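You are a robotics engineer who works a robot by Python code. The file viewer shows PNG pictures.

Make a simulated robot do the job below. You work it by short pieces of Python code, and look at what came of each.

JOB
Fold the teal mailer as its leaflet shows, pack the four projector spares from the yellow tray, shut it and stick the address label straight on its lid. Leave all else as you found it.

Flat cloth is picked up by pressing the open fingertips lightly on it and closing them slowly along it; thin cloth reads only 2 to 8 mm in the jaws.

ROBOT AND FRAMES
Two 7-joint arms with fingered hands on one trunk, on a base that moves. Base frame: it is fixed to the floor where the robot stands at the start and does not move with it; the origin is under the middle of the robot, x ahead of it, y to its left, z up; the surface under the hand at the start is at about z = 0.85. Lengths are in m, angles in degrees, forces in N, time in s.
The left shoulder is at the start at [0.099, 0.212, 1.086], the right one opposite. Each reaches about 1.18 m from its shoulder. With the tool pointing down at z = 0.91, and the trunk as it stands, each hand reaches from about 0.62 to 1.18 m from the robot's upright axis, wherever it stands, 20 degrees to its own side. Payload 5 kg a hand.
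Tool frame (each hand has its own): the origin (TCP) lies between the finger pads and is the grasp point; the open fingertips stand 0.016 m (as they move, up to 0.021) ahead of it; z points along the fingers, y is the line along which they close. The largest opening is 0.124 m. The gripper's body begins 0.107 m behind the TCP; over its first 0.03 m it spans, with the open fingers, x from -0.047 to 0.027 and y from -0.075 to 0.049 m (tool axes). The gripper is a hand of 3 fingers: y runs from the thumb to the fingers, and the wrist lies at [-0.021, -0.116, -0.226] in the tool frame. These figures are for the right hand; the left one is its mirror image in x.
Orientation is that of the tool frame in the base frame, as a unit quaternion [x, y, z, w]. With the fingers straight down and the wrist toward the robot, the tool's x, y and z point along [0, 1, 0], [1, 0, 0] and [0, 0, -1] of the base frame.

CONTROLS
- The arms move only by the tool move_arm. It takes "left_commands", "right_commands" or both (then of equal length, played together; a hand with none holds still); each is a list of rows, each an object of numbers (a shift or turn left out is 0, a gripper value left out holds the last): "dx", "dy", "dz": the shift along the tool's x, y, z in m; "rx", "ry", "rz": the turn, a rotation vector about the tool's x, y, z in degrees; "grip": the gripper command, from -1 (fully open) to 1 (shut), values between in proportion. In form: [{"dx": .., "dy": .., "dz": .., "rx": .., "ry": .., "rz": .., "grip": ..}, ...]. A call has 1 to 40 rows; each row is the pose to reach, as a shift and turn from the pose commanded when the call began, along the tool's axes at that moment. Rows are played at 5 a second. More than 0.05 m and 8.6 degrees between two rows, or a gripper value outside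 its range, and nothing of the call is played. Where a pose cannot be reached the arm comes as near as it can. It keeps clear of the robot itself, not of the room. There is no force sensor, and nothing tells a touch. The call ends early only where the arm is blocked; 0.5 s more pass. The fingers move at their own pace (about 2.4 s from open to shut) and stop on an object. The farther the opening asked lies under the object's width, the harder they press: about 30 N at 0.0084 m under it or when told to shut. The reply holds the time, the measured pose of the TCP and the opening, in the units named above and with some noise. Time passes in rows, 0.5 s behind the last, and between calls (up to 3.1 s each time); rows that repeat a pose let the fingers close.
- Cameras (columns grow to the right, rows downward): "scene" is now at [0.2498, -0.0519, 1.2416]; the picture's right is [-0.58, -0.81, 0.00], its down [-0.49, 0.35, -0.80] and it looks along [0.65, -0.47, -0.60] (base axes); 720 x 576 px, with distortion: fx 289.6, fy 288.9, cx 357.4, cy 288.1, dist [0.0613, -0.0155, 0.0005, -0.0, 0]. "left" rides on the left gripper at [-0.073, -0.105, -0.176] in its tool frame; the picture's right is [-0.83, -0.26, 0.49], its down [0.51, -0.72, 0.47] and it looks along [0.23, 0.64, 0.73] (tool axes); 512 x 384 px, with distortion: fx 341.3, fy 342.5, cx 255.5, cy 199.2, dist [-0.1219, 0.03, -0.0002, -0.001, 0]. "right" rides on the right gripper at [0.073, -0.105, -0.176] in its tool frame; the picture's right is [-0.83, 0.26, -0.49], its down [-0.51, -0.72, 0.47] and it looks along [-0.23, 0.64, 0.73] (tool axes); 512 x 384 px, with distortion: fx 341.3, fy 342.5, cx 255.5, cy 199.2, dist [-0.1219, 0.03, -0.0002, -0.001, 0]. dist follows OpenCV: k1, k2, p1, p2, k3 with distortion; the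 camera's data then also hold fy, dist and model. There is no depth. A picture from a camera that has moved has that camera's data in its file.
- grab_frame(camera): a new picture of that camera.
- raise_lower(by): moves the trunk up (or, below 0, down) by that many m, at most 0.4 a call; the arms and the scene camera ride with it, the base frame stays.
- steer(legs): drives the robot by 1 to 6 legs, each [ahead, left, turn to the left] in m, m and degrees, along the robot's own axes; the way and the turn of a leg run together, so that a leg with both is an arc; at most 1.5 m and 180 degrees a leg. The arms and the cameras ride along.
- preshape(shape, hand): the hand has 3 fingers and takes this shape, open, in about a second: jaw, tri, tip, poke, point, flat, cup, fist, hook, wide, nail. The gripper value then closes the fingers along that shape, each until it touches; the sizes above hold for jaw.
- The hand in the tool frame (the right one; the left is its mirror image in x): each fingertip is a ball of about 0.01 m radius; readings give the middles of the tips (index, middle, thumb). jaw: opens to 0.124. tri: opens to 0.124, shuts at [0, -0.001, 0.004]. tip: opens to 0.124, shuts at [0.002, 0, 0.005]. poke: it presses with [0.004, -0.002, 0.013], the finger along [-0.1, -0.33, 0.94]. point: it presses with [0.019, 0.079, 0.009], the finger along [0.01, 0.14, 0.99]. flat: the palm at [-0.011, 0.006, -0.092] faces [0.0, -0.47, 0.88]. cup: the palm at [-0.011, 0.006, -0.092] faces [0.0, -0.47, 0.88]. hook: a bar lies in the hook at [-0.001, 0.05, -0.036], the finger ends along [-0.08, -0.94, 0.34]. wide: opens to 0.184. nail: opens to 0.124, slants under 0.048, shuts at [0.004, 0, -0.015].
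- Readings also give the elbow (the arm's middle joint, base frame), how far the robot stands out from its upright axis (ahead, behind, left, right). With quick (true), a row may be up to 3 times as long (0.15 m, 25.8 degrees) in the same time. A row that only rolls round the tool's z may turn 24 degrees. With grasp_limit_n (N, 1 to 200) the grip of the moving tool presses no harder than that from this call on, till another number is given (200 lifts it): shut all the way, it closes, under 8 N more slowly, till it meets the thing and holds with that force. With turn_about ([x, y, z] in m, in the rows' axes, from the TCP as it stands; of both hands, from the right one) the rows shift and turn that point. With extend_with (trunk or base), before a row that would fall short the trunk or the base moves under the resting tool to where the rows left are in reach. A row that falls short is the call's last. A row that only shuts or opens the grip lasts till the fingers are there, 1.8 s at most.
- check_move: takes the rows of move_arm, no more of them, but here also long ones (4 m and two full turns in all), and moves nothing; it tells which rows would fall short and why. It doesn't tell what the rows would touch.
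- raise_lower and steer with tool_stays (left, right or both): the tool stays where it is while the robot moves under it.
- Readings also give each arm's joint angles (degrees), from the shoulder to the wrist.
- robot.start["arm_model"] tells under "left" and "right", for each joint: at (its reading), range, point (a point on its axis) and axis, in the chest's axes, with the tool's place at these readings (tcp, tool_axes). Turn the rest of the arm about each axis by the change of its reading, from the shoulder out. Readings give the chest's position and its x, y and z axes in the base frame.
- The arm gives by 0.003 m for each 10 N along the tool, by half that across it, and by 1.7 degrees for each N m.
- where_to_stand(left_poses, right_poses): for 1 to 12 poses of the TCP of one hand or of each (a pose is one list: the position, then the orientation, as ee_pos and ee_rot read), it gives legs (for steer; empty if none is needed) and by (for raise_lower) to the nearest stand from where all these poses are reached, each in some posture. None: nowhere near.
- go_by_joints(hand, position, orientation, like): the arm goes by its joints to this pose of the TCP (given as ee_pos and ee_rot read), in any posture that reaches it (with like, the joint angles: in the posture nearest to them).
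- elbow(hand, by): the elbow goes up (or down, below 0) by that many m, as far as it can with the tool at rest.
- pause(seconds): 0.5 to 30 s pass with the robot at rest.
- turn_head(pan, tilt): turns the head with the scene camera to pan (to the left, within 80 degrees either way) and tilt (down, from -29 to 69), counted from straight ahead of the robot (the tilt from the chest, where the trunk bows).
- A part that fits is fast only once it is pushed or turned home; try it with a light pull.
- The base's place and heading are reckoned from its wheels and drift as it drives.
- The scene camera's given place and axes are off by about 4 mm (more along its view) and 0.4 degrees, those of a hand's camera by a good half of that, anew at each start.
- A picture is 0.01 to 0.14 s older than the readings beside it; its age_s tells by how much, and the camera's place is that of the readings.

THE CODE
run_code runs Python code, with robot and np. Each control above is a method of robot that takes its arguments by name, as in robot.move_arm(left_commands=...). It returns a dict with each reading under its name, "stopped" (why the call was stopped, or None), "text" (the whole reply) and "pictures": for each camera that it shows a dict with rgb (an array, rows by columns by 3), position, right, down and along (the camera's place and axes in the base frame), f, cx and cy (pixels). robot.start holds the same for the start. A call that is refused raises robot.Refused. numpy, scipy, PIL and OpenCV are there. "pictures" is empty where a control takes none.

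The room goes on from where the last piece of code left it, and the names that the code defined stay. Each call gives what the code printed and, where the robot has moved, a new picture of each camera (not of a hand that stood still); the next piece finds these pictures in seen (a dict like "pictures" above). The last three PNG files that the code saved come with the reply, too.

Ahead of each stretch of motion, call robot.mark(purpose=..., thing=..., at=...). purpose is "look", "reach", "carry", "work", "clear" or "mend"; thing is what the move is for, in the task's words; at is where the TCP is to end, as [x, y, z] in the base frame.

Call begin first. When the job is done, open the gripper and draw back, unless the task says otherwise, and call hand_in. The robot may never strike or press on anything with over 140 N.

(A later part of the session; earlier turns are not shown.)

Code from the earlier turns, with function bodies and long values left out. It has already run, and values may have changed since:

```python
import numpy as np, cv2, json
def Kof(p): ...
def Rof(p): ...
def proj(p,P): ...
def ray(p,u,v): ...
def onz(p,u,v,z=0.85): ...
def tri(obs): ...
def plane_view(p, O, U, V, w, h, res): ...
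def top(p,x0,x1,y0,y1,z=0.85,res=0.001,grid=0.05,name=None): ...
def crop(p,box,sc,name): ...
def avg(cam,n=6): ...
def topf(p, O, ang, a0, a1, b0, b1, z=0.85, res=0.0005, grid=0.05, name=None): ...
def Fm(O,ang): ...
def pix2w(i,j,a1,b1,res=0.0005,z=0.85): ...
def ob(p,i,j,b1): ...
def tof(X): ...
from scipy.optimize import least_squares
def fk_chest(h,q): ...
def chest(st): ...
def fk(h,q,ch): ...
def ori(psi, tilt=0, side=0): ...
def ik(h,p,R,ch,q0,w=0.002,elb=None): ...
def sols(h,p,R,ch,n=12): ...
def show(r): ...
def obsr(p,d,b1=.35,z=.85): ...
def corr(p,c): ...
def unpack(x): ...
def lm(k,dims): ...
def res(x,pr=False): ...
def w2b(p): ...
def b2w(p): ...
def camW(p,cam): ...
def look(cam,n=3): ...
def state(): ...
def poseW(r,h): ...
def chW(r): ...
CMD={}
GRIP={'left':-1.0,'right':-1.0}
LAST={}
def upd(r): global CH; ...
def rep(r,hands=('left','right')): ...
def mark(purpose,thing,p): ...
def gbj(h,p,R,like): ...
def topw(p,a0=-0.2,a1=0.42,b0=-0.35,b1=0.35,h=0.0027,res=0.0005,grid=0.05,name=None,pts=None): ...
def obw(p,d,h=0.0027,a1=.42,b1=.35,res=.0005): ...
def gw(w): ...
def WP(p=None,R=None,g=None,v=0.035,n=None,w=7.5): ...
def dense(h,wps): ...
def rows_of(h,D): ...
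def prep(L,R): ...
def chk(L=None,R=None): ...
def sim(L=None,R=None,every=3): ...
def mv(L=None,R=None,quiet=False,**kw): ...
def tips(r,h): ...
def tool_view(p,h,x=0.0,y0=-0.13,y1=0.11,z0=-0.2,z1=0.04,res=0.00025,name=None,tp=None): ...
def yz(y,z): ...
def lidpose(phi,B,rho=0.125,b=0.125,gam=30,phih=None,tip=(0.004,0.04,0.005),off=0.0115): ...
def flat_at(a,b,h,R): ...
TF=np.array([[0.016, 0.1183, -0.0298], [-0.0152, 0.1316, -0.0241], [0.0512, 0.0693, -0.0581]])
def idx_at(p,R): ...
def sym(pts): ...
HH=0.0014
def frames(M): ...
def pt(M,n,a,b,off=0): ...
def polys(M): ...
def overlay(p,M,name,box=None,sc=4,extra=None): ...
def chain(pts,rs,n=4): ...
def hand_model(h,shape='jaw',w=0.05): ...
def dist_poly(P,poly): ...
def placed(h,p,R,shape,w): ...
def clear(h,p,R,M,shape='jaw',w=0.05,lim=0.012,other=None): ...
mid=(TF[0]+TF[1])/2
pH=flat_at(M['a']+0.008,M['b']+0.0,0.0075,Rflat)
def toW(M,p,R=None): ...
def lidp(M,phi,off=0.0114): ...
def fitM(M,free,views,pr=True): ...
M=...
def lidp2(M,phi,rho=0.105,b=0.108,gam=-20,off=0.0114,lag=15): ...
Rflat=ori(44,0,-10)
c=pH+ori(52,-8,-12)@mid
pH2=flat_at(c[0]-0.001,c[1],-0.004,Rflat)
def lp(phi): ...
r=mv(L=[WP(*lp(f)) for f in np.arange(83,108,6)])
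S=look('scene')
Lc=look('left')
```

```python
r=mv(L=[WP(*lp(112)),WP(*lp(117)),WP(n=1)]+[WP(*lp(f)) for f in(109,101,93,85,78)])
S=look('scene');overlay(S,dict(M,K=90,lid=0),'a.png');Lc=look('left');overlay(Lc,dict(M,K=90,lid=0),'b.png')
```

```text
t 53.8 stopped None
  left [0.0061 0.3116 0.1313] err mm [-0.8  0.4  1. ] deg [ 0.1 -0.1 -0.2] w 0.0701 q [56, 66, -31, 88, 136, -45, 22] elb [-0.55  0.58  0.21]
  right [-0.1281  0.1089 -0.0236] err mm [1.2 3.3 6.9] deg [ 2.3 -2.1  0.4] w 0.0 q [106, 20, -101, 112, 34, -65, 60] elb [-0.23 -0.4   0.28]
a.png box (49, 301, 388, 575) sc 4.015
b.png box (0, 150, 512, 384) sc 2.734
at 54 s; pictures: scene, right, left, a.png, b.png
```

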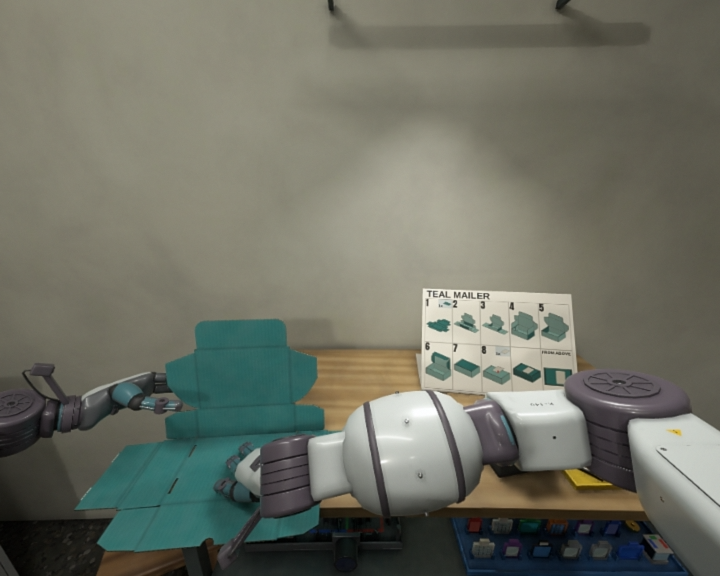

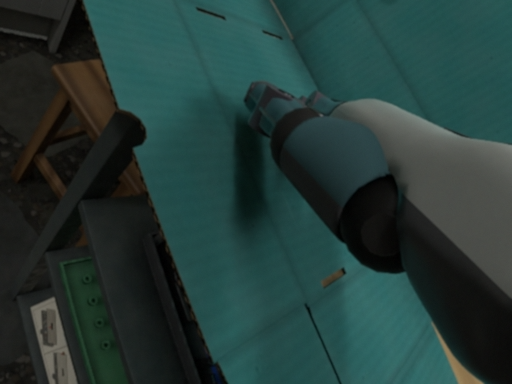

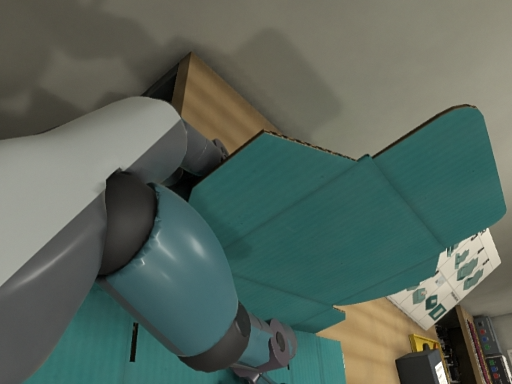

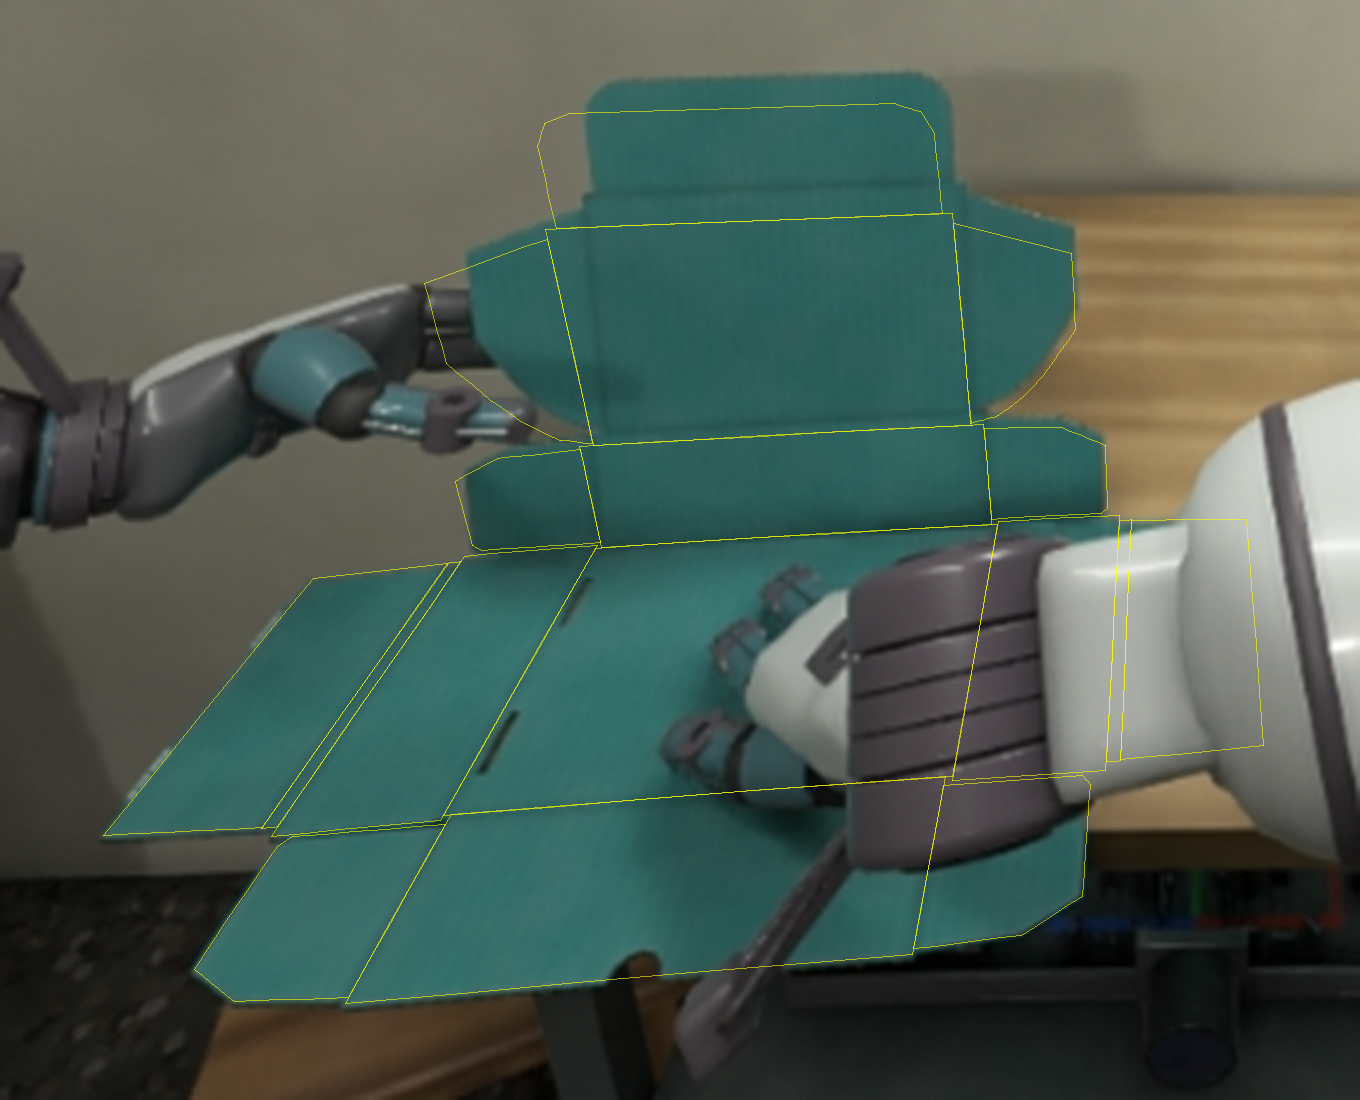

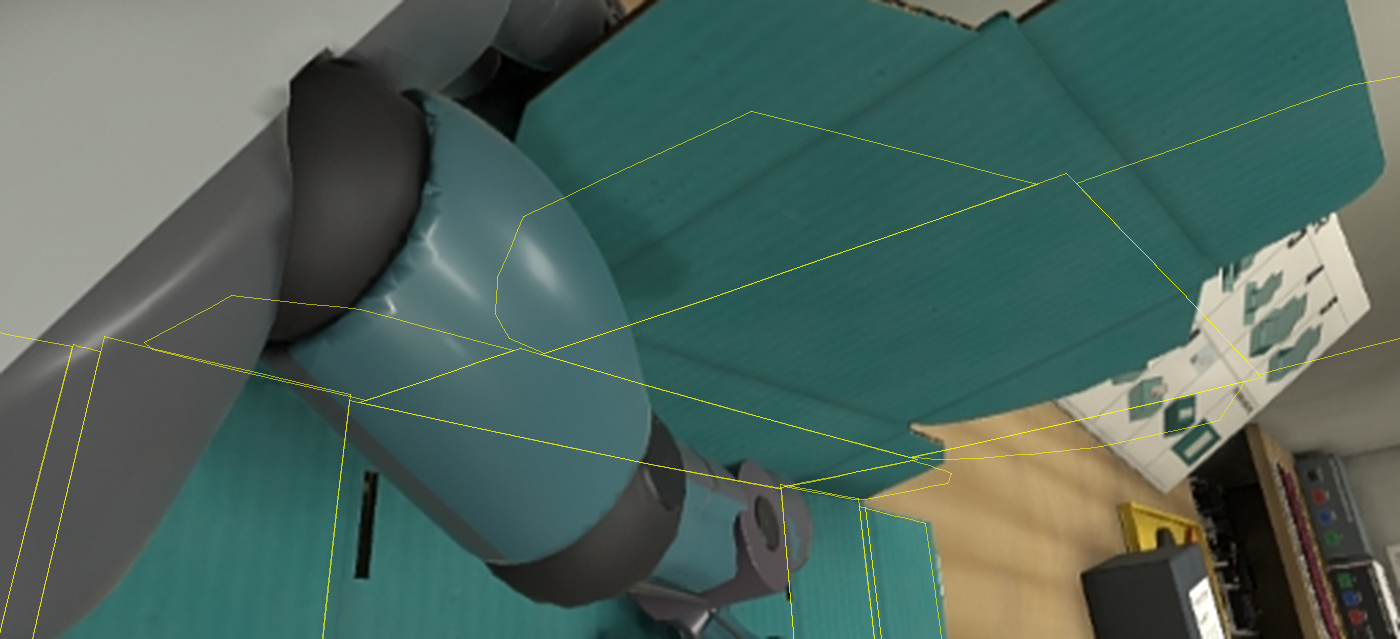

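```python
M=fitM(dict(M,K=78,lid=2),['K','lid','wL'],[(S,(49,301),4.015,[('lid',.292,.1056,583,197),('lid',.292,-.1056,964,181),('wL',.2639,.169,466,254),('wR',.2639,-.169,1075,229),('eKL',.1294,.183,464,470)]),
 (Lc,(0,150),2.734,[('wL',.2125,.169,527,103),('lid',.292,.1056,1008,14),('eKR',.1294,-.183,944,443),('lid',.1498,-.1056,910,426)])])
print(clear('left',*poseW(LAST,'left'),M,'jaw',0.07))
overlay(Lc,M,'b.png')
```

```text
{'a': -0.0561, 'b': 0.1961, 'yaw': 2.6, 'K': 79.6, 'lid': -0.0, 'wL': 2.9, 'SL': -1.1} res [-0.1 -0.6  0.3 -0.  -0.5 -1.1  0.5 -1.5  0.5 -0.3 -1.4  0.1 -1.4  0.7 -0.6  7.6 -1.7 -0.1]
[('index', 'lid', 4), ('index', 'wL', 4), ('middle', 'lid', 3), ('middle', 'wL', 2)]
b.png box (0, 77, 512, 384) sc 2.734
at 54 s; pictures: b.png
```

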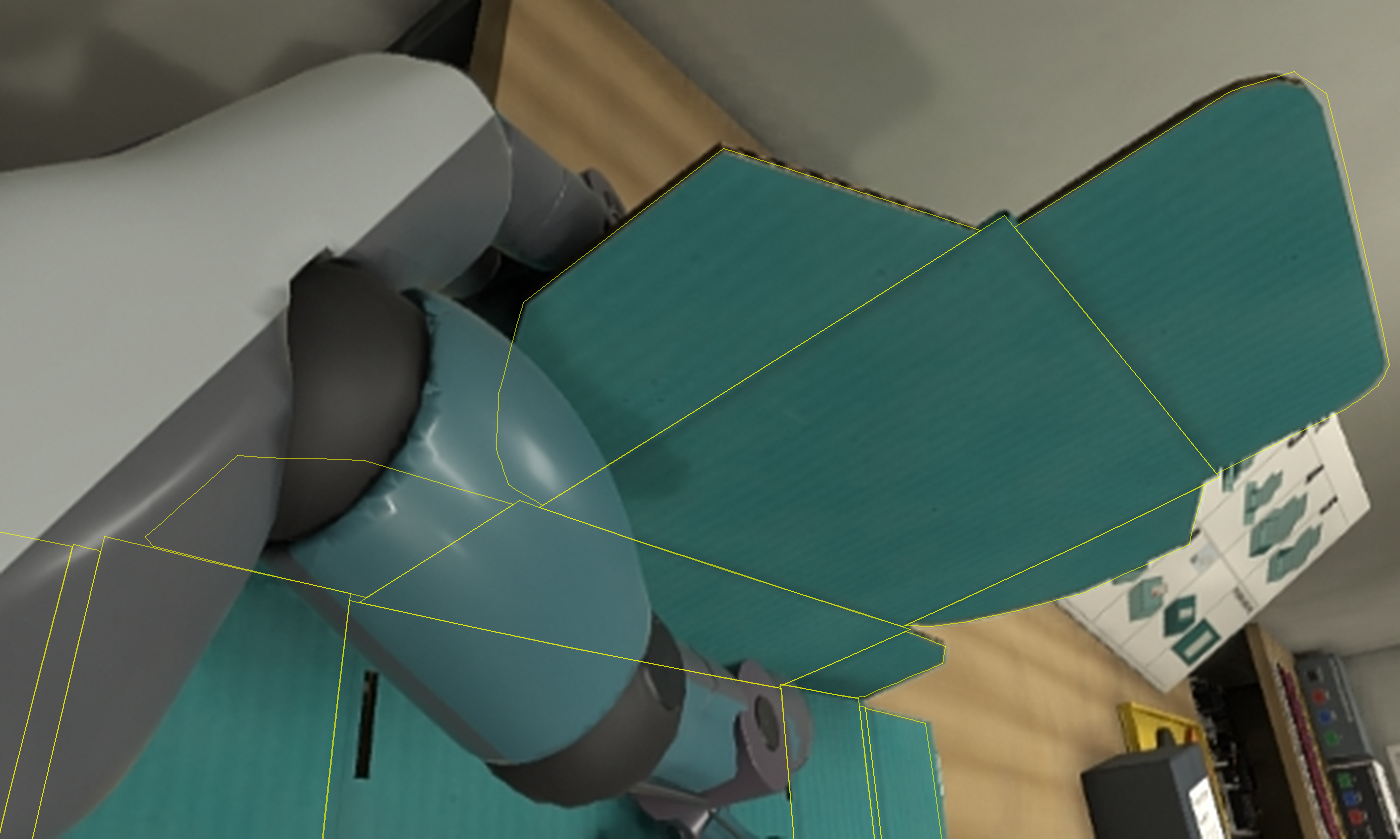

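```python
def lp(phi): return lidp2(M,phi,rho=np.interp(phi,[78,95],[.118,.106]),gam=np.interp(phi,[78,100],[-10,-20]),lag=np.interp(phi,[78,122,130],[4,20,24]))
oth=placed('right',*poseW(LAST,'right'),'flat',0)
print(clear('left',*lp(127),dict(M,K=125,lid=7),'jaw',0.07,other=oth),clear('right',*poseW(LAST,'right'),dict(M,K=125,lid=8),'flat',lim=0.025))
Lw=[WP(*lp(f)) for f in(86,94,102,110,117,123,127)]+[WP(n=2)]+[WP(*lp(f)) for f in(119,111,103,95,87)]
p,R=lp(83);Lw+=[WP(p+[0,0.02,0],R),WP(p+[-0.005,0.085,0.0])]
chk(Lw)
r=mv(L=Lw)
S=look('scene');overlay(S,dict(M,K=88,lid=0),'a.png');Lc=look('left');overlay(Lc,dict(M,K=88,lid=0),'b.png')
```

```text
[('index', 'lid', 6), ('index', 'wL', 6), ('middle', 'K', 9), ('middle', 'lid', -2), ('middle', 'eKL', 12), ('middle', 'wL', -5)] [('index', 'base', -3), ('index', 'table', -1), ('middle', 'base', -3), ('middle', 'K', 21), ('middle', 'table', 0), ('thumb', 'base', 16), ('thumb', 'F', 17), ('thumb', 'table', 19)]
17 rows: every row is in reach
left fingertips at the last pose, as now bent (base frame): [[0.893, 0.172, 0.975], [0.889, 0.178, 0.952], [0.806, 0.2, 0.987]]
t 57.8 stopped None
  left [-0.0102  0.3972  0.1277] err mm [-0.9  1.7  0.4] deg [-0.2 -0.2 -0.1] w 0.07 q [50, 66, -22, 80, 138, -54, 14] elb [-0.57  0.58  0.2 ]
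  right [-0.1277  0.1077 -0.0233] err mm [1.7 2.1 7.2] deg [ 2.3 -2.1  0.4] w 0.0 q [106, 20, -101, 112, 34, -65, 60] elb [-0.23 -0.4   0.28]
a.png box (48, 298, 388, 575) sc 3.971
b.png box (0, 161, 512, 384) sc 2.734
at 58 s; pictures: scene, left, a.png, b.png
```

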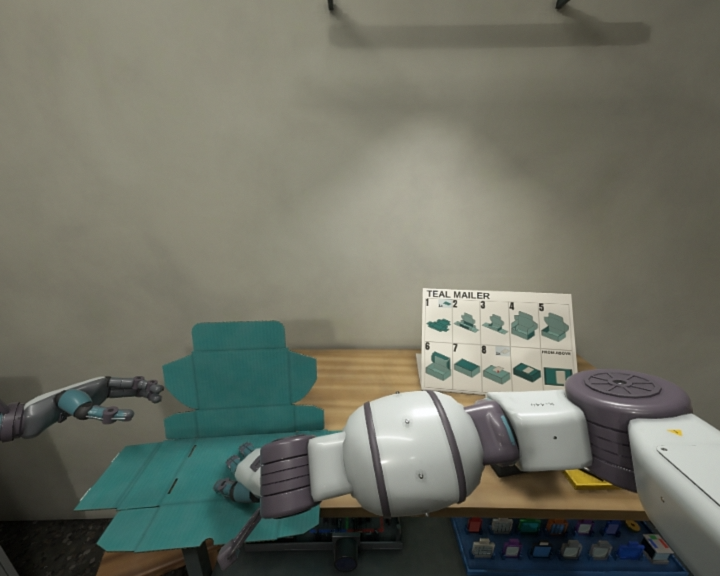

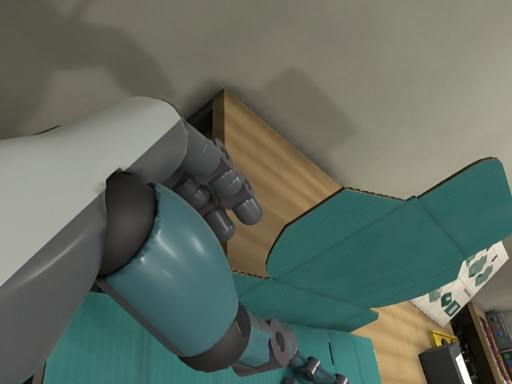

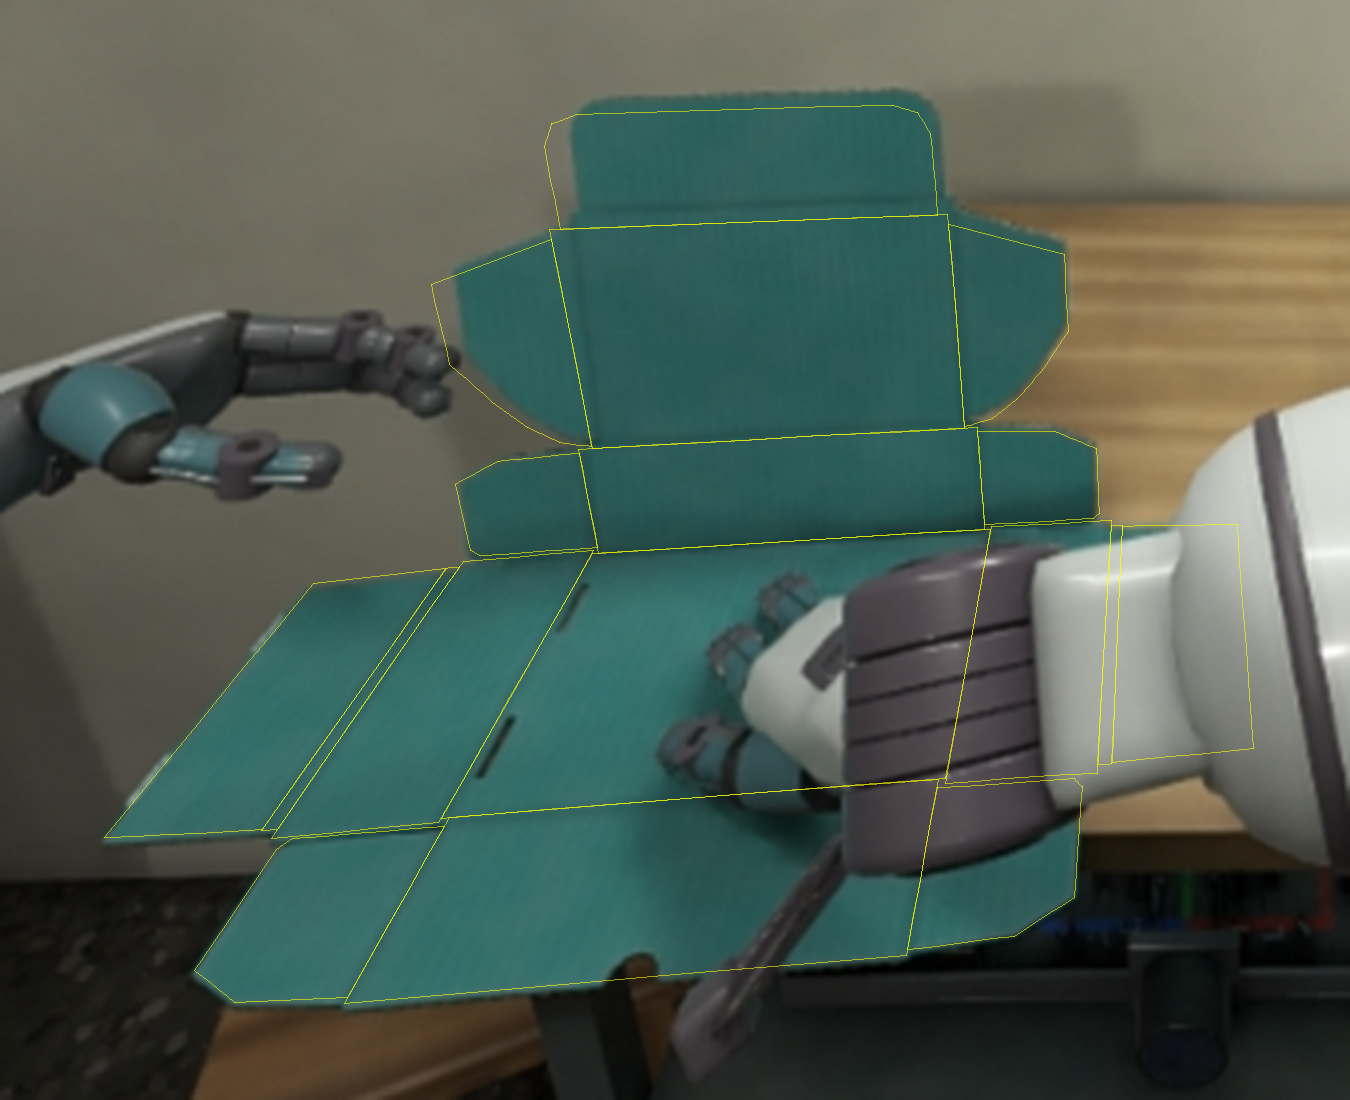

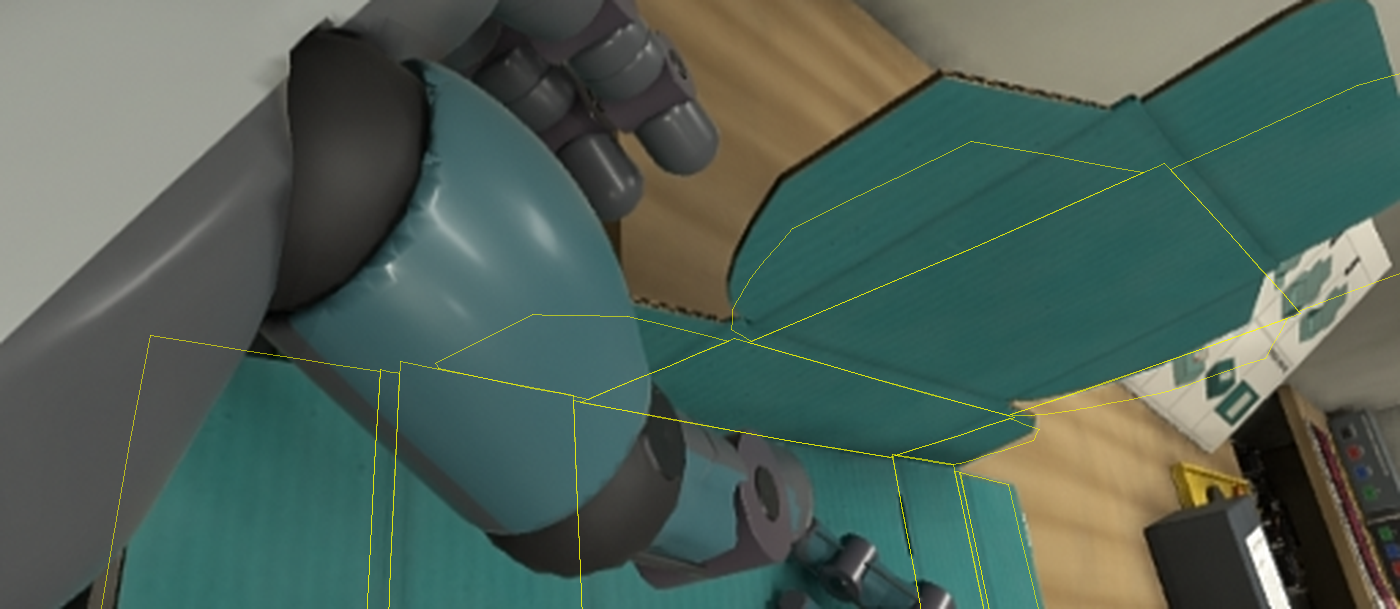

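```python
M=fitM(dict(M,K=83,lid=0,wL=0),['K','lid','wL','a','b','yaw'],[(S,(48,298),3.971,[('lid',.292,.1056,571,216),('lid',.292,-.1056,953,198),('wL',.2639,.169,453,270),('wR',.2639,-.169,1067,244),('eKL',.1294,.183,459,480),('base',-.0395,.1096,496,747),('base',.0395,.1096,572,607),('F',-.1465,.113,345,1003)]),
 (Lc,(0,161),2.734,[('wL',.2125,.169,782,181),('wL',.2639,.169,944,77),('lid',.292,.1056,1133,98),('eKR',.1294,-.183,1036,416),('lid',.1498,-.1056,1010,402),('lid',.1498,.1056,748,323)])])
```

```text
{'a': -0.0565, 'b': 0.1959, 'yaw': 2.7, 'K': 82.5, 'lid': -0.4, 'wL': 2.0, 'SL': -1.1} res [-0.5 -1.1  0.4 -0.3 -0.3 -1.2  0.  -1.5  0.2 -0.2  0.4 -0.5  0.9 -0.5 -0.1  0.7 -0.3  0.5  0.8 -0.6 -0.5  0.8 -2.1  5.7 -1.6 -0.3 -0.3  0.2]
at 58 s; pictures: none, as the robot has not moved
```

```python
TFL=TF*[-1,1,1]
def fpose(M,phi,b=0.045,rho=0.058,off=0.0114,psi=-22):
    f=np.radians(phi);rr=np.array([-np.cos(f),0,np.sin(f)]);n=np.array([np.sin(f),0,np.cos(f)])
    c=np.array([-0.074,b,HH])+rho*rr-off*n
    R=ori(psi,np.interp(phi,[0,30,135],[32,30,-2]),0)
    return toW(M,c-R@TFL[1],R)
pHj,RHj=toW(M,[0.004,0.0,0.0175],ori(84,0,-4))
oth=placed('right',pHj,RHj,'jaw',0.075)
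for phi in(0,30,60,90,115,135):
    m=dict(M,F=phi);print(phi,clear('left',*fpose(M,phi),m,'flat',other=oth),[c for c in clear('right',pHj,RHj,m,'jaw',0.075) if c[1] not in('base','table')])
p,R=fpose(M,0)
Lw=[WP(p+[-0.03,0.05,0.09],R,v=0.04),WP(p+[-0.04,0.015,0.03]),WP(p+[-0.04,0.015,-0.012],v=0.025),WP(p+[0,0,-0.012],v=0.025)]
Rw=[WP(CMD['right'][0]+[0,0,0.035],n=2),WP(pHj+[0,0,0.03],RHj)]
def scan(h,wps,M,shape,w=0.07,lim=0.012,other=None):
    for i,(p,R,g) in enumerate(dense(h,wps)):
        c=clear(h,p,R,M,shape,w if w is not None else (1-g)*0.062,lim,other)
        if c: print(h,i,c)
scan('left',Lw,M,'flat');scan('right',Rw,M,'flat')
Lf=[WP(*fpose(M,f)) for f in np.arange(0,136,9)]
sim(Lw+Lf,Rw);chk(Lw+Lf,Rw)
```

```text
0 [('index', 'F', 6), ('middle', 'F', -2)] []
30 [('middle', 'F', 0)] []
60 [('middle', 'F', 0)] []
90 [('middle', 'F', 0)] []
115 [('middle', 'F', 0)] []
135 [('middle', 'F', 0), ('middle', 'o_index', 20)] [('index', 'F', 8), ('thumb', 'F', 2)]
left 18 [('middle', 'F', 10)]
right 0 [('index', 'base', 1), ('index', 'table', 4), ('middle', 'base', 1), ('middle', 'table', 3)]
left 0 [-0.035  0.388  0.116] [ 43.  70. -19.  86. 138. -49.   9.] e 0.0 0.0 elb [-0.6   0.59  0.22] wr [-0.15  0.6   0.18]
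left 3 [-0.112  0.365  0.081] [  8.  77.   6. 104. 134. -32.  -6.] e 0.0 0.0 elb [-0.68  0.62  0.27] wr [-0.25  0.55  0.18]
left 6 [-0.19   0.342  0.047] [-19.  69.  30. 120. 106. -23.  -3.] e 0.0 0.0 elb [-0.77  0.6   0.25] wr [-0.35  0.5   0.17]
left 9 [-0.267  0.318  0.013] [-27.  55.  33. 133.  72. -20.  -1.] e 0.0 0.0 elb [-0.87  0.55  0.21] wr [-0.45  0.44  0.15]
left 12 [-0.322  0.291 -0.03 ] [-29.  42.  27. 138.  55. -16. -11.] e 0.0 0.0 elb [-0.95  0.48  0.17] wr [-0.52  0.38  0.1 ]
left 15 [-0.329  0.268 -0.091] [-25.  39.  17. 134.  51. -13. -15.] e 0.0 0.0 elb [-0.95  0.46  0.13] wr [-0.53  0.36  0.04]
left 18 [-0.289  0.253 -0.112] [-16.  36.  12. 130.  48. -17. -14.] e 0.0 0.0 elb [-0.91  0.44  0.08] wr [-0.49  0.35  0.02]
left 21 [-0.291  0.254 -0.08 ] [-17.  36.  16. 134.  47. -23. -12.] e 0.0 0.0 elb [-0.92  0.44  0.08] wr [-0.49  0.34  0.05]
left 24 [-0.289  0.257 -0.044] [-14.  37.  20. 139.  45. -36.  -5.] e 0.0 0.0 elb [-0.9   0.44  0.08] wr [-0.47  0.34  0.11]
left 27 [-0.278  0.261 -0.009] [ -7.  42.  21. 142.  45. -51.   4.] e 0.0 0.0 elb [-0.85  0.48  0.08] wr [-0.44  0.34  0.17]
left 30 [-0.259  0.265  0.016] [  2.  50.  18. 141.  48. -64.  12.] e 0.0 0.0 elb [-0.77  0.52  0.1 ] wr [-0.39  0.33  0.22]
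left 33 [-0.237  0.268  0.029] [ 14.  57.   9. 138.  52. -73.  17.] e 0.0 0.0 elb [-0.7   0.55  0.12] wr [-0.34  0.33  0.25]
left 34 [-0.23   0.268  0.031] [ 19.  58.   6. 136.  54. -76.  18.] e 0.0 0.0 elb [-0.68  0.56  0.13] wr [-0.32  0.32  0.26]
right 0 [-0.129  0.106 -0.013] [ 108.   19. -101.  112.   39.  -67.   58.] e 0.0 0.0 elb [-0.22 -0.4   0.29] wr [-0.23  0.04  0.21]
right 3 [-0.104  0.136  0.019] [ 112.   18. -100.  105.   52.  -55.   39.] e 0.0 0.0 elb [-0.22 -0.39  0.32] wr [-0.17  0.04  0.25]
right 6 [-0.065  0.181  0.04 ] [112.  13. -96.  91.  80. -46.  -1.] e 0.0 0.0 elb [-0.21 -0.35  0.33] wr [-0.08  0.07  0.27]
right 9 [-0.053  0.196  0.048] [110.  11. -92.  85.  88. -49. -16.] e 0.0 0.0 elb [-0.21 -0.33  0.31] wr [-0.05  0.08  0.27]
right 12 [-0.053  0.196  0.048] [110.  11. -92.  85.  88. -49. -16.] e 0.0 0.0 elb [-0.21 -0.33  0.31] wr [-0.05  0.08  0.27]
right 15 [-0.053  0.196  0.048] [110.  11. -92.  85.  88. -49. -16.] e 0.0 0.0 elb [-0.21 -0.33  0.31] wr [-0.05  0.08  0.27]
right 18 [-0.053  0.196  0.048] [110.  11. -92.  85.  88. -49. -16.] e 0.0 0.0 elb [-0.21 -0.33  0.31] wr [-0.05  0.08  0.27]
right 21 [-0.053  0.196  0.048] [110.  11. -92.  85.  88. -49. -16.] e 0.0 0.0 elb [-0.21 -0.33  0.31] wr [-0.05  0.08  0.27]
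right 24 [-0.053  0.196  0.048] [110.  11. -92.  85.  88. -49. -16.] e 0.0 0.0 elb [-0.21 -0.33  0.31] wr [-0.05  0.08  0.27]
right 27 [-0.053  0.196  0.048] [110.  11. -92.  85.  88. -49. -16.] e 0.0 0.0 elb [-0.21 -0.33  0.31] wr [-0.05  0.08  0.27]
right 30 [-0.053  0.196  0.048] [110.  11. -92.  85.  88. -49. -16.] e 0.0 0.0 elb [-0.21 -0.33  0.31] wr [-0.05  0.08  0.27]
right 33 [-0.053  0.196  0.048] [110.  11. -92.  85.  88. -49. -16.] e 0.0 0.0 elb [-0.21 -0.33  0.31] wr [-0.05  0.08  0.27]
right 34 [-0.053  0.196  0.048] [110.  11. -92.  85.  88. -49. -16.] e 0.0 0.0 elb [-0.21 -0.33  0.31] wr [-0.05  0.08  0.27]
35 rows: every row is in reach
left fingertips at the last pose, as now bent (base frame): [[0.631, 0.108, 0.874], [0.646, 0.127, 0.874], [0.565, 0.171, 0.879]]
right fingertips at the last pose, as now bent (base frame): [[0.774, 0.134, 0.926], [0.807, 0.133, 0.922], [0.721, 0.101, 0.952]]
at 58 s; pictures: scene
```

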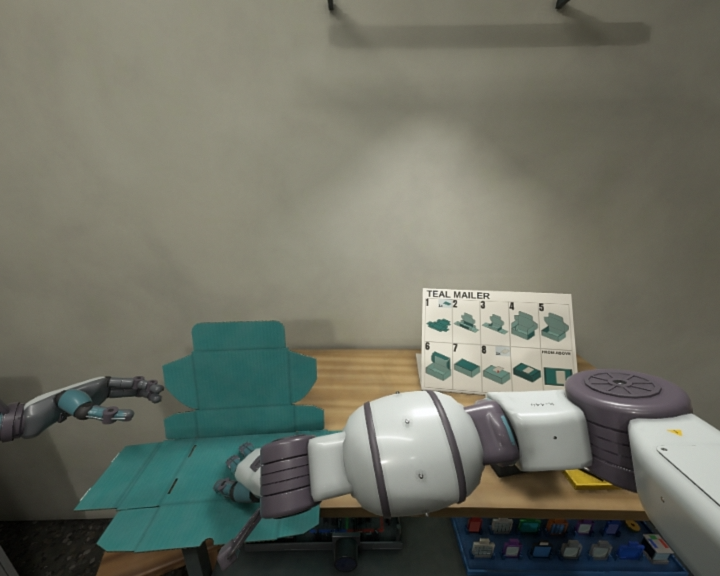

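```python
pHj,RHj=toW(M,[0.007,0.0,0.0175],ori(88,0,-5))
fp=lambda f:fpose(M,f,psi=-35,b=0.04)
p,R=fp(0)
mark('reach','front wall of the mailer',p)
r=robot.preshape(shape='flat',hand='left');upd(r);GRIP['left']=-1.0
Lw=[WP(p+[-0.02,0.07,0.085],R,v=0.042),WP(p+[-0.035,0.03,0.03]),WP(p+[-0.035,0.025,-0.012],v=0.025),WP(p+[0,0,-0.012],v=0.025)]
Rw=[WP(CMD['right'][0]+[0,0,0.038],n=2),WP(pHj+[0,0,0.03],RHj)]
scan('left',Lw,M,'flat');print(clear('right',pHj,RHj,dict(M,F=135),'jaw',0.075))
r=mv(Lw,Rw);print(tips(r,'left'))
r=robot.preshape(shape='jaw',hand='right');upd(r);GRIP['right']=-1.0
r=mv(R=[WP(pHj+[0,0,0.015],g=gw(0.07),n=3),WP(pHj+[0,0,0.006],n=2),WP(pHj+[0,0,-0.005],n=2)]);print(tips(r,'right'))
S=look('scene');overlay(S,M,'a.png')
```

```text
left 14 [('middle', 'F', 8)]
left 17 [('middle', 'F', 10)]
[('index', 'base', -1), ('index', 'F', 6), ('index', 'table', 2), ('middle', 'base', 1), ('middle', 'table', 4), ('thumb', 'base', 1), ('thumb', 'F', 8), ('thumb', 'table', 4)]
t 63.0 stopped None
  left [-0.2815  0.2695 -0.1135] err mm [ 0.4 -0.1 -1.3] deg [ 0. -0.  0.] w 0.1189 q [-15, 44, 14, 124, 93, -21, -56] elb [-0.88  0.49  0.11]
  right [-0.0495  0.197   0.0482] err mm [0.  0.8 0.7] deg [-0.   0.1 -0.2] w 0.1188 q [113, 11, -96, 84, 94, -46, -22] elb [-0.21 -0.33  0.33]
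[[-0.2197  0.2104 -0.0254]
 [-0.1905  0.2296 -0.0237]
 [-0.2853  0.2112 -0.0272]]
t 65.9 stopped None
  left [-0.2817  0.2689 -0.1121] err mm [ 0.2 -0.7  0.1] deg [ 0.2 -0.2  0.1] w 0.1189 q [-15, 44, 14, 124, 93, -21, -56] elb [-0.88  0.49  0.11]
  right [-0.0494  0.1961  0.0197] err mm [ 0.2 -0.1  7.2] deg [ 0.5 -0.  -0.1] w 0.0692 q [110, 10, -96, 83, 93, -45, -24] elb [-0.21 -0.33  0.31]
[[-0.0568  0.2407  0.015 ]
 [-0.0351  0.2411  0.0157]
 [-0.0487  0.1509  0.0166]]
a.png box (48, 294, 388, 575) sc 3.915
at 66 s; pictures: scene, right, left, a.png
```

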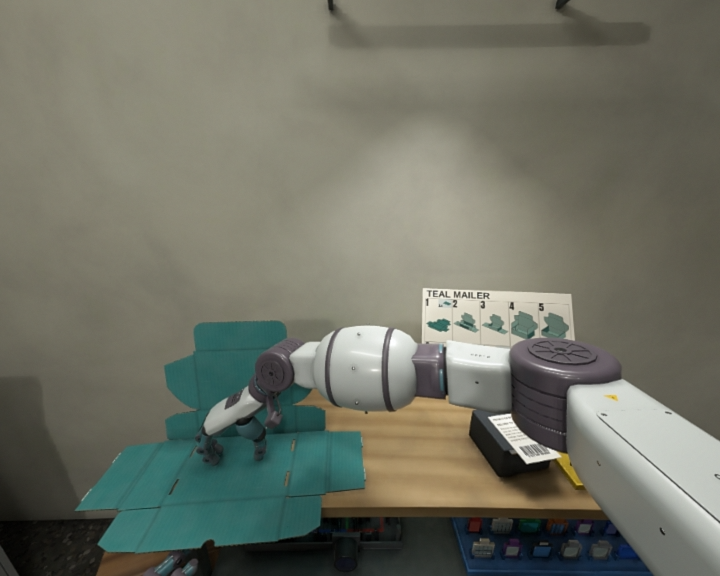

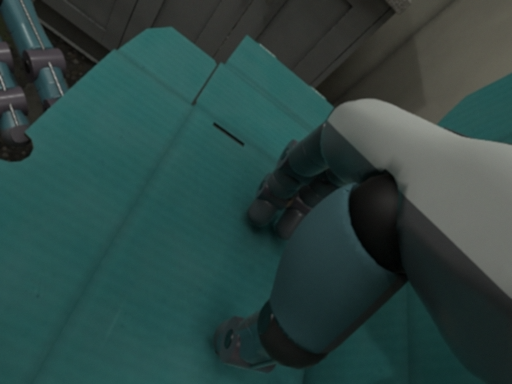

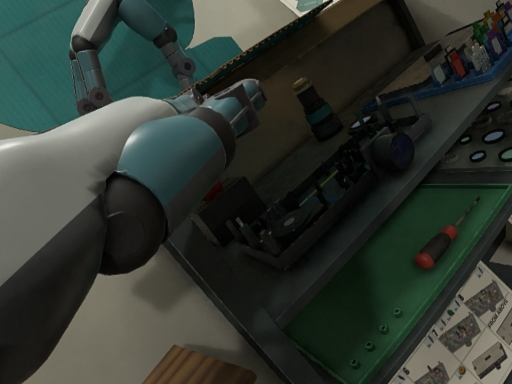

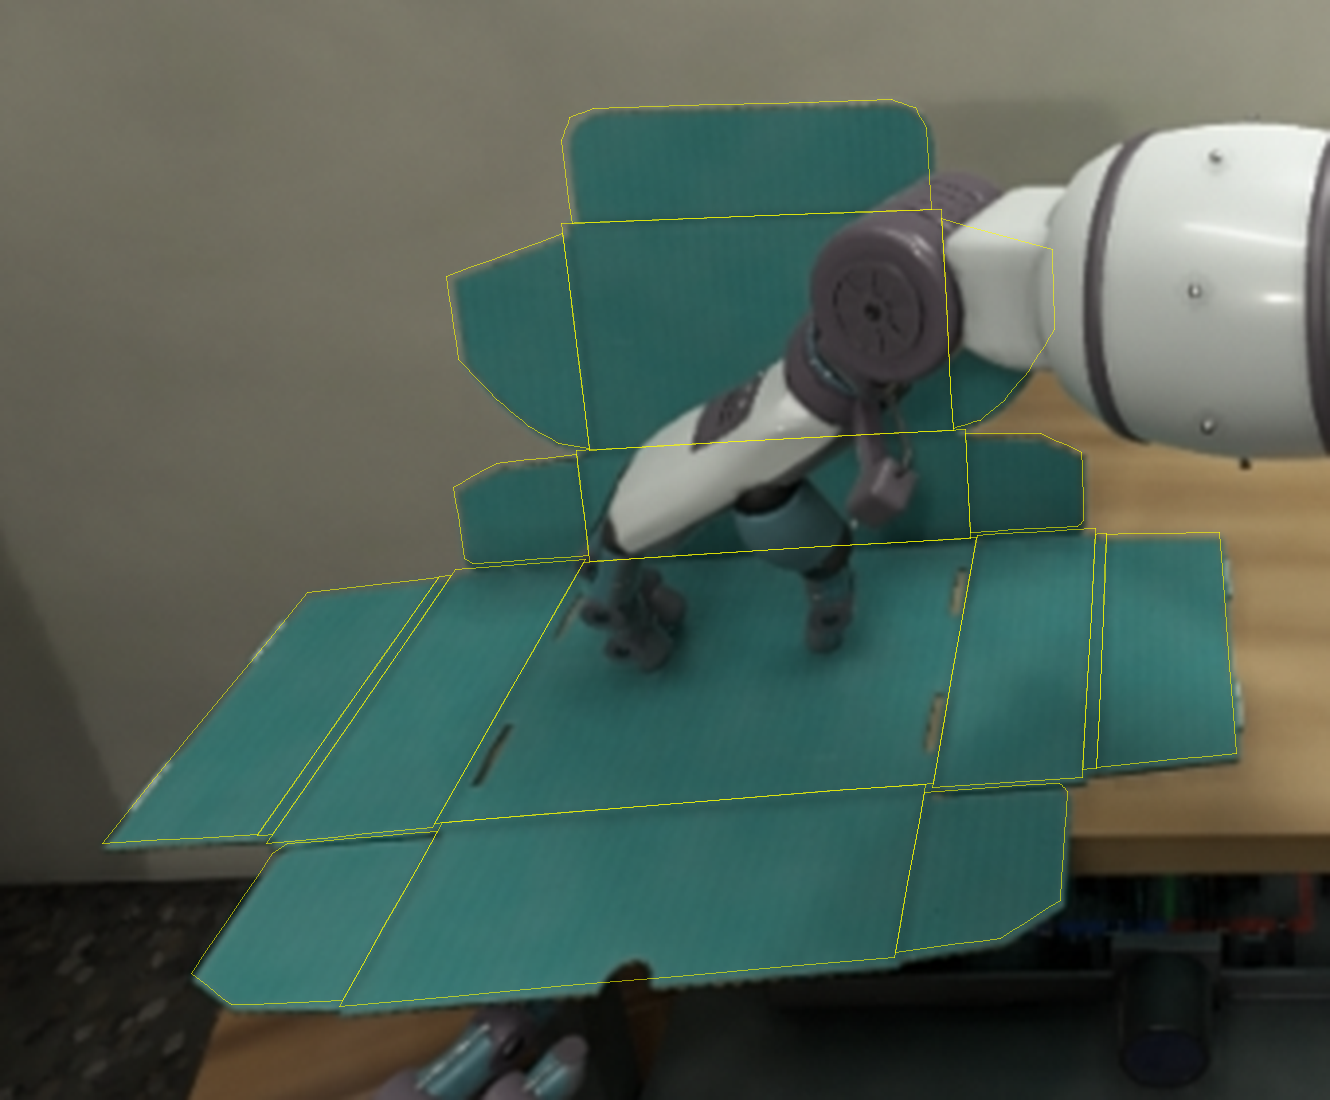

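```python
M.update(a=-0.058,b=0.195)
mark('work','fold up the front wall',fp(135)[0])
r=mv(L=[WP(*fp(f)) for f in np.arange(0,91,9)]);print(tips(r,'left'))
S=look('scene');overlay(S,dict(M,F=90),'a.png');Rc=look('right');overlay(Rc,dict(M,F=90),'b.png')
```

```text
t 68.5 stopped None
  left [-0.2573  0.2849  0.0078] err mm [ 0.8  0.6 -1.3] deg [ 0.3 -0.1 -0.4] w 0.1189 q [-9, 61, 24, 135, 66, -46, -5] elb [-0.78  0.58  0.18]
  right [-0.0493  0.1964  0.0198] err mm [0.2 0.2 7.3] deg [ 0.3  0.1 -0.2] w 0.0642 q [110, 10, -96, 83, 93, -45, -24] elb [-0.21 -0.33  0.31]
[[-0.1746  0.2115  0.0612]
 [-0.1419  0.229   0.0656]
 [-0.2379  0.2111  0.0787]]
a.png box (48, 294, 388, 534) sc 4.118
b.png box (0, 0, 512, 384) sc 2.734
at 68 s; pictures: scene, right, left, a.png, b.png
```

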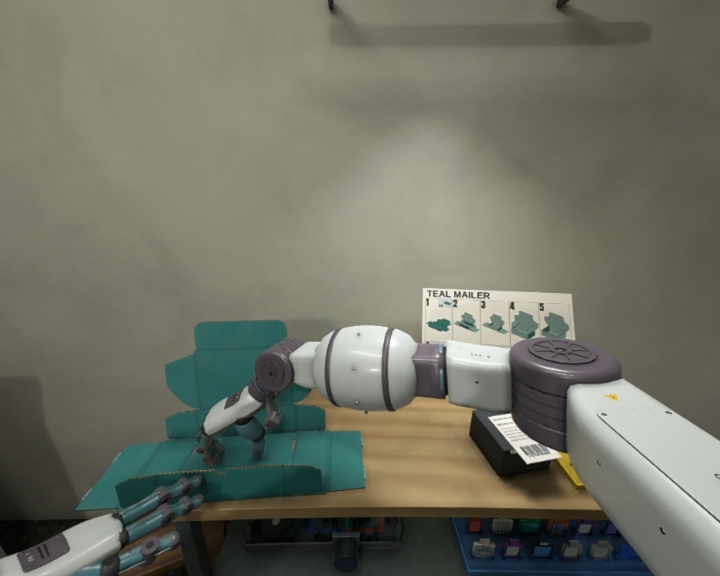

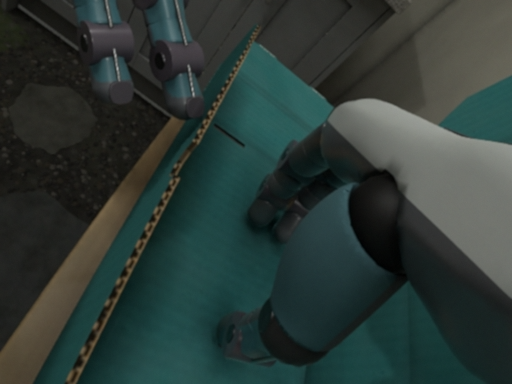

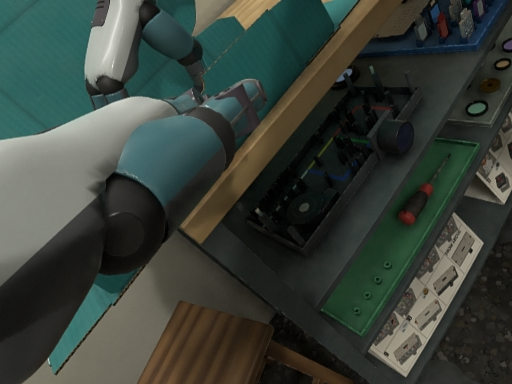

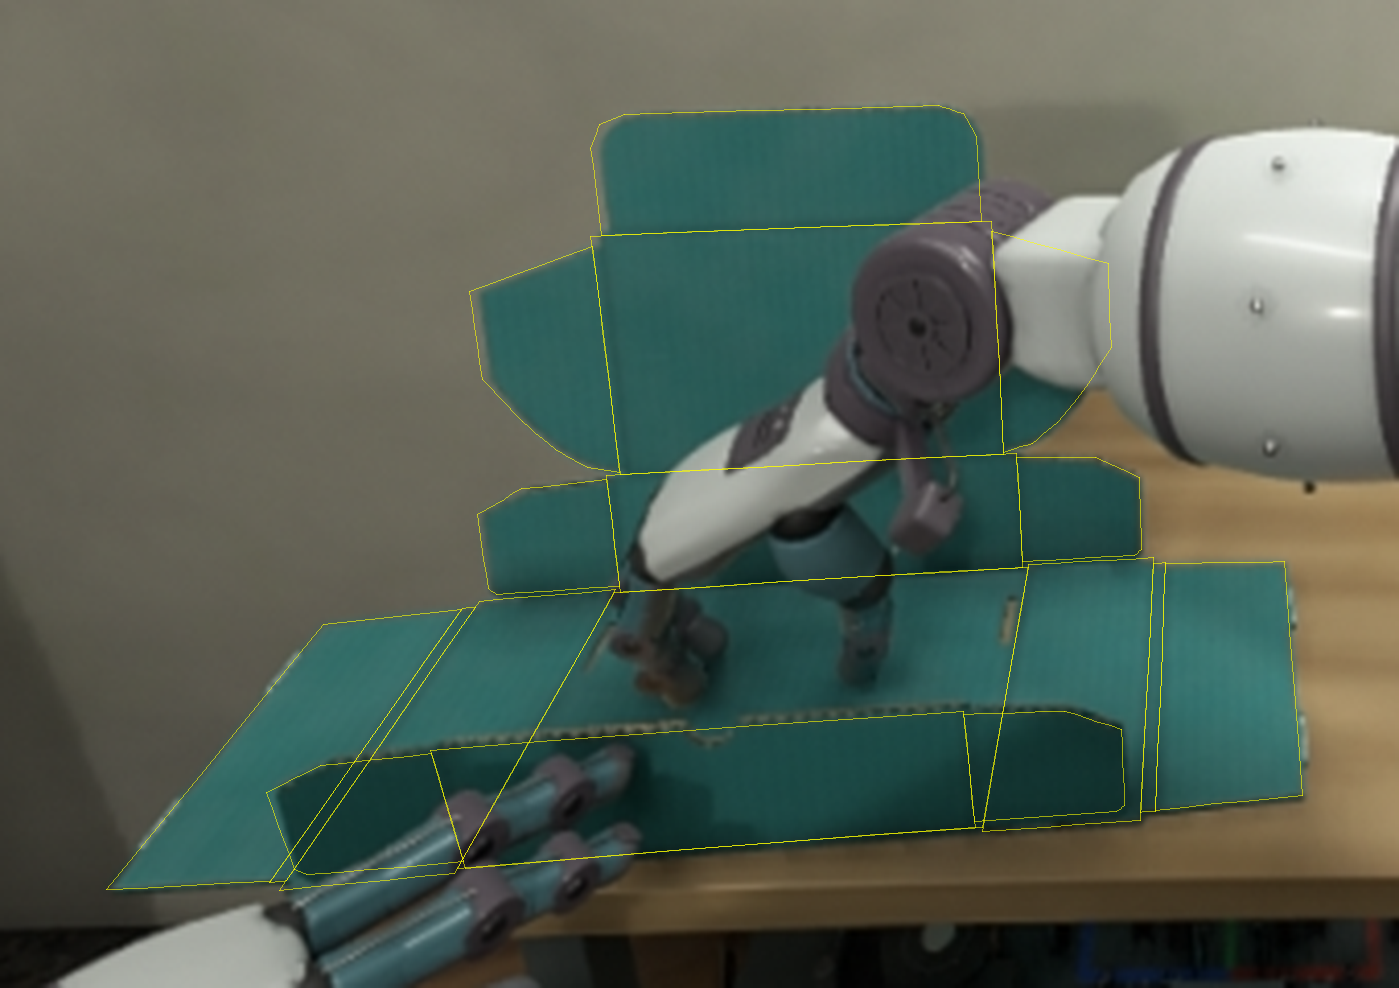

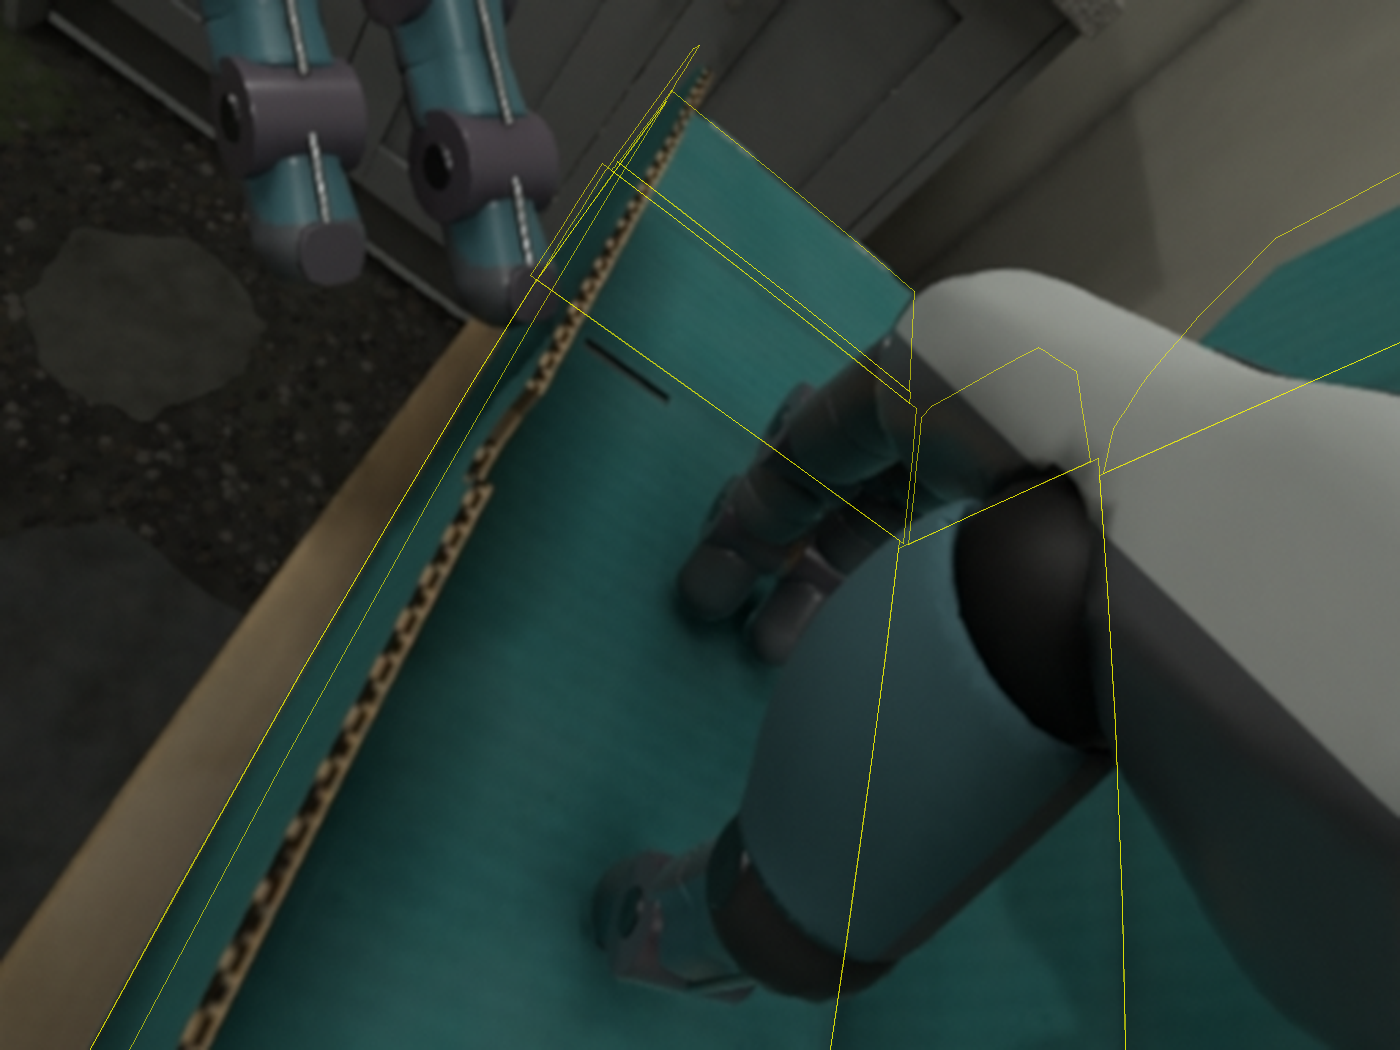

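```python
print(LAST['left_fingertips'],LAST['right_fingertips'])
fp=lambda f:fpose(M,f,psi=-35,b=0.04,rho=np.interp(f,[90,105],[.056,.05]))
r=mv(L=[WP(*fp(f)) for f in(98,106,114,122,128,132)]);print(tips(r,'left'))
S=look('scene');overlay(S,dict(M,F=135),'a.png');Rc=look('right');overlay(Rc,dict(M,F=135),'b.png')
```

```text
[[-0.0169, 0.1177, -0.0303], [0.0155, 0.1363, -0.0308], [-0.0513, 0.0694, -0.0584]] [[0.0074, 0.0446, 0.0044], [-0.0159, 0.042, 0.0048], [0.0001, -0.0398, 0.0026]]
t 70.2 stopped None
  left [-0.2286  0.2887  0.0266] err mm [-0.1 -1.7  2. ] deg [-0.4 -1.2 -0.5] w 0.1189 q [6, 77, 10, 132, 68, -52, 7] elb [-0.68  0.61  0.27]
  right [-0.0501  0.197   0.0199] err mm [-0.6  0.8  7.4] deg [ 0.2  0.  -0.3] w 0.0661 q [111, 10, -97, 83, 93, -45, -23] elb [-0.21 -0.32  0.31]
[[-0.139   0.2107  0.057 ]
 [-0.1097  0.2298  0.0523]
 [-0.1983  0.2078  0.0848]]
a.png box (48, 294, 388, 534) sc 4.118
b.png box (0, 8, 512, 384) sc 2.734
at 70 s; pictures: scene, left, a.png, b.png
```

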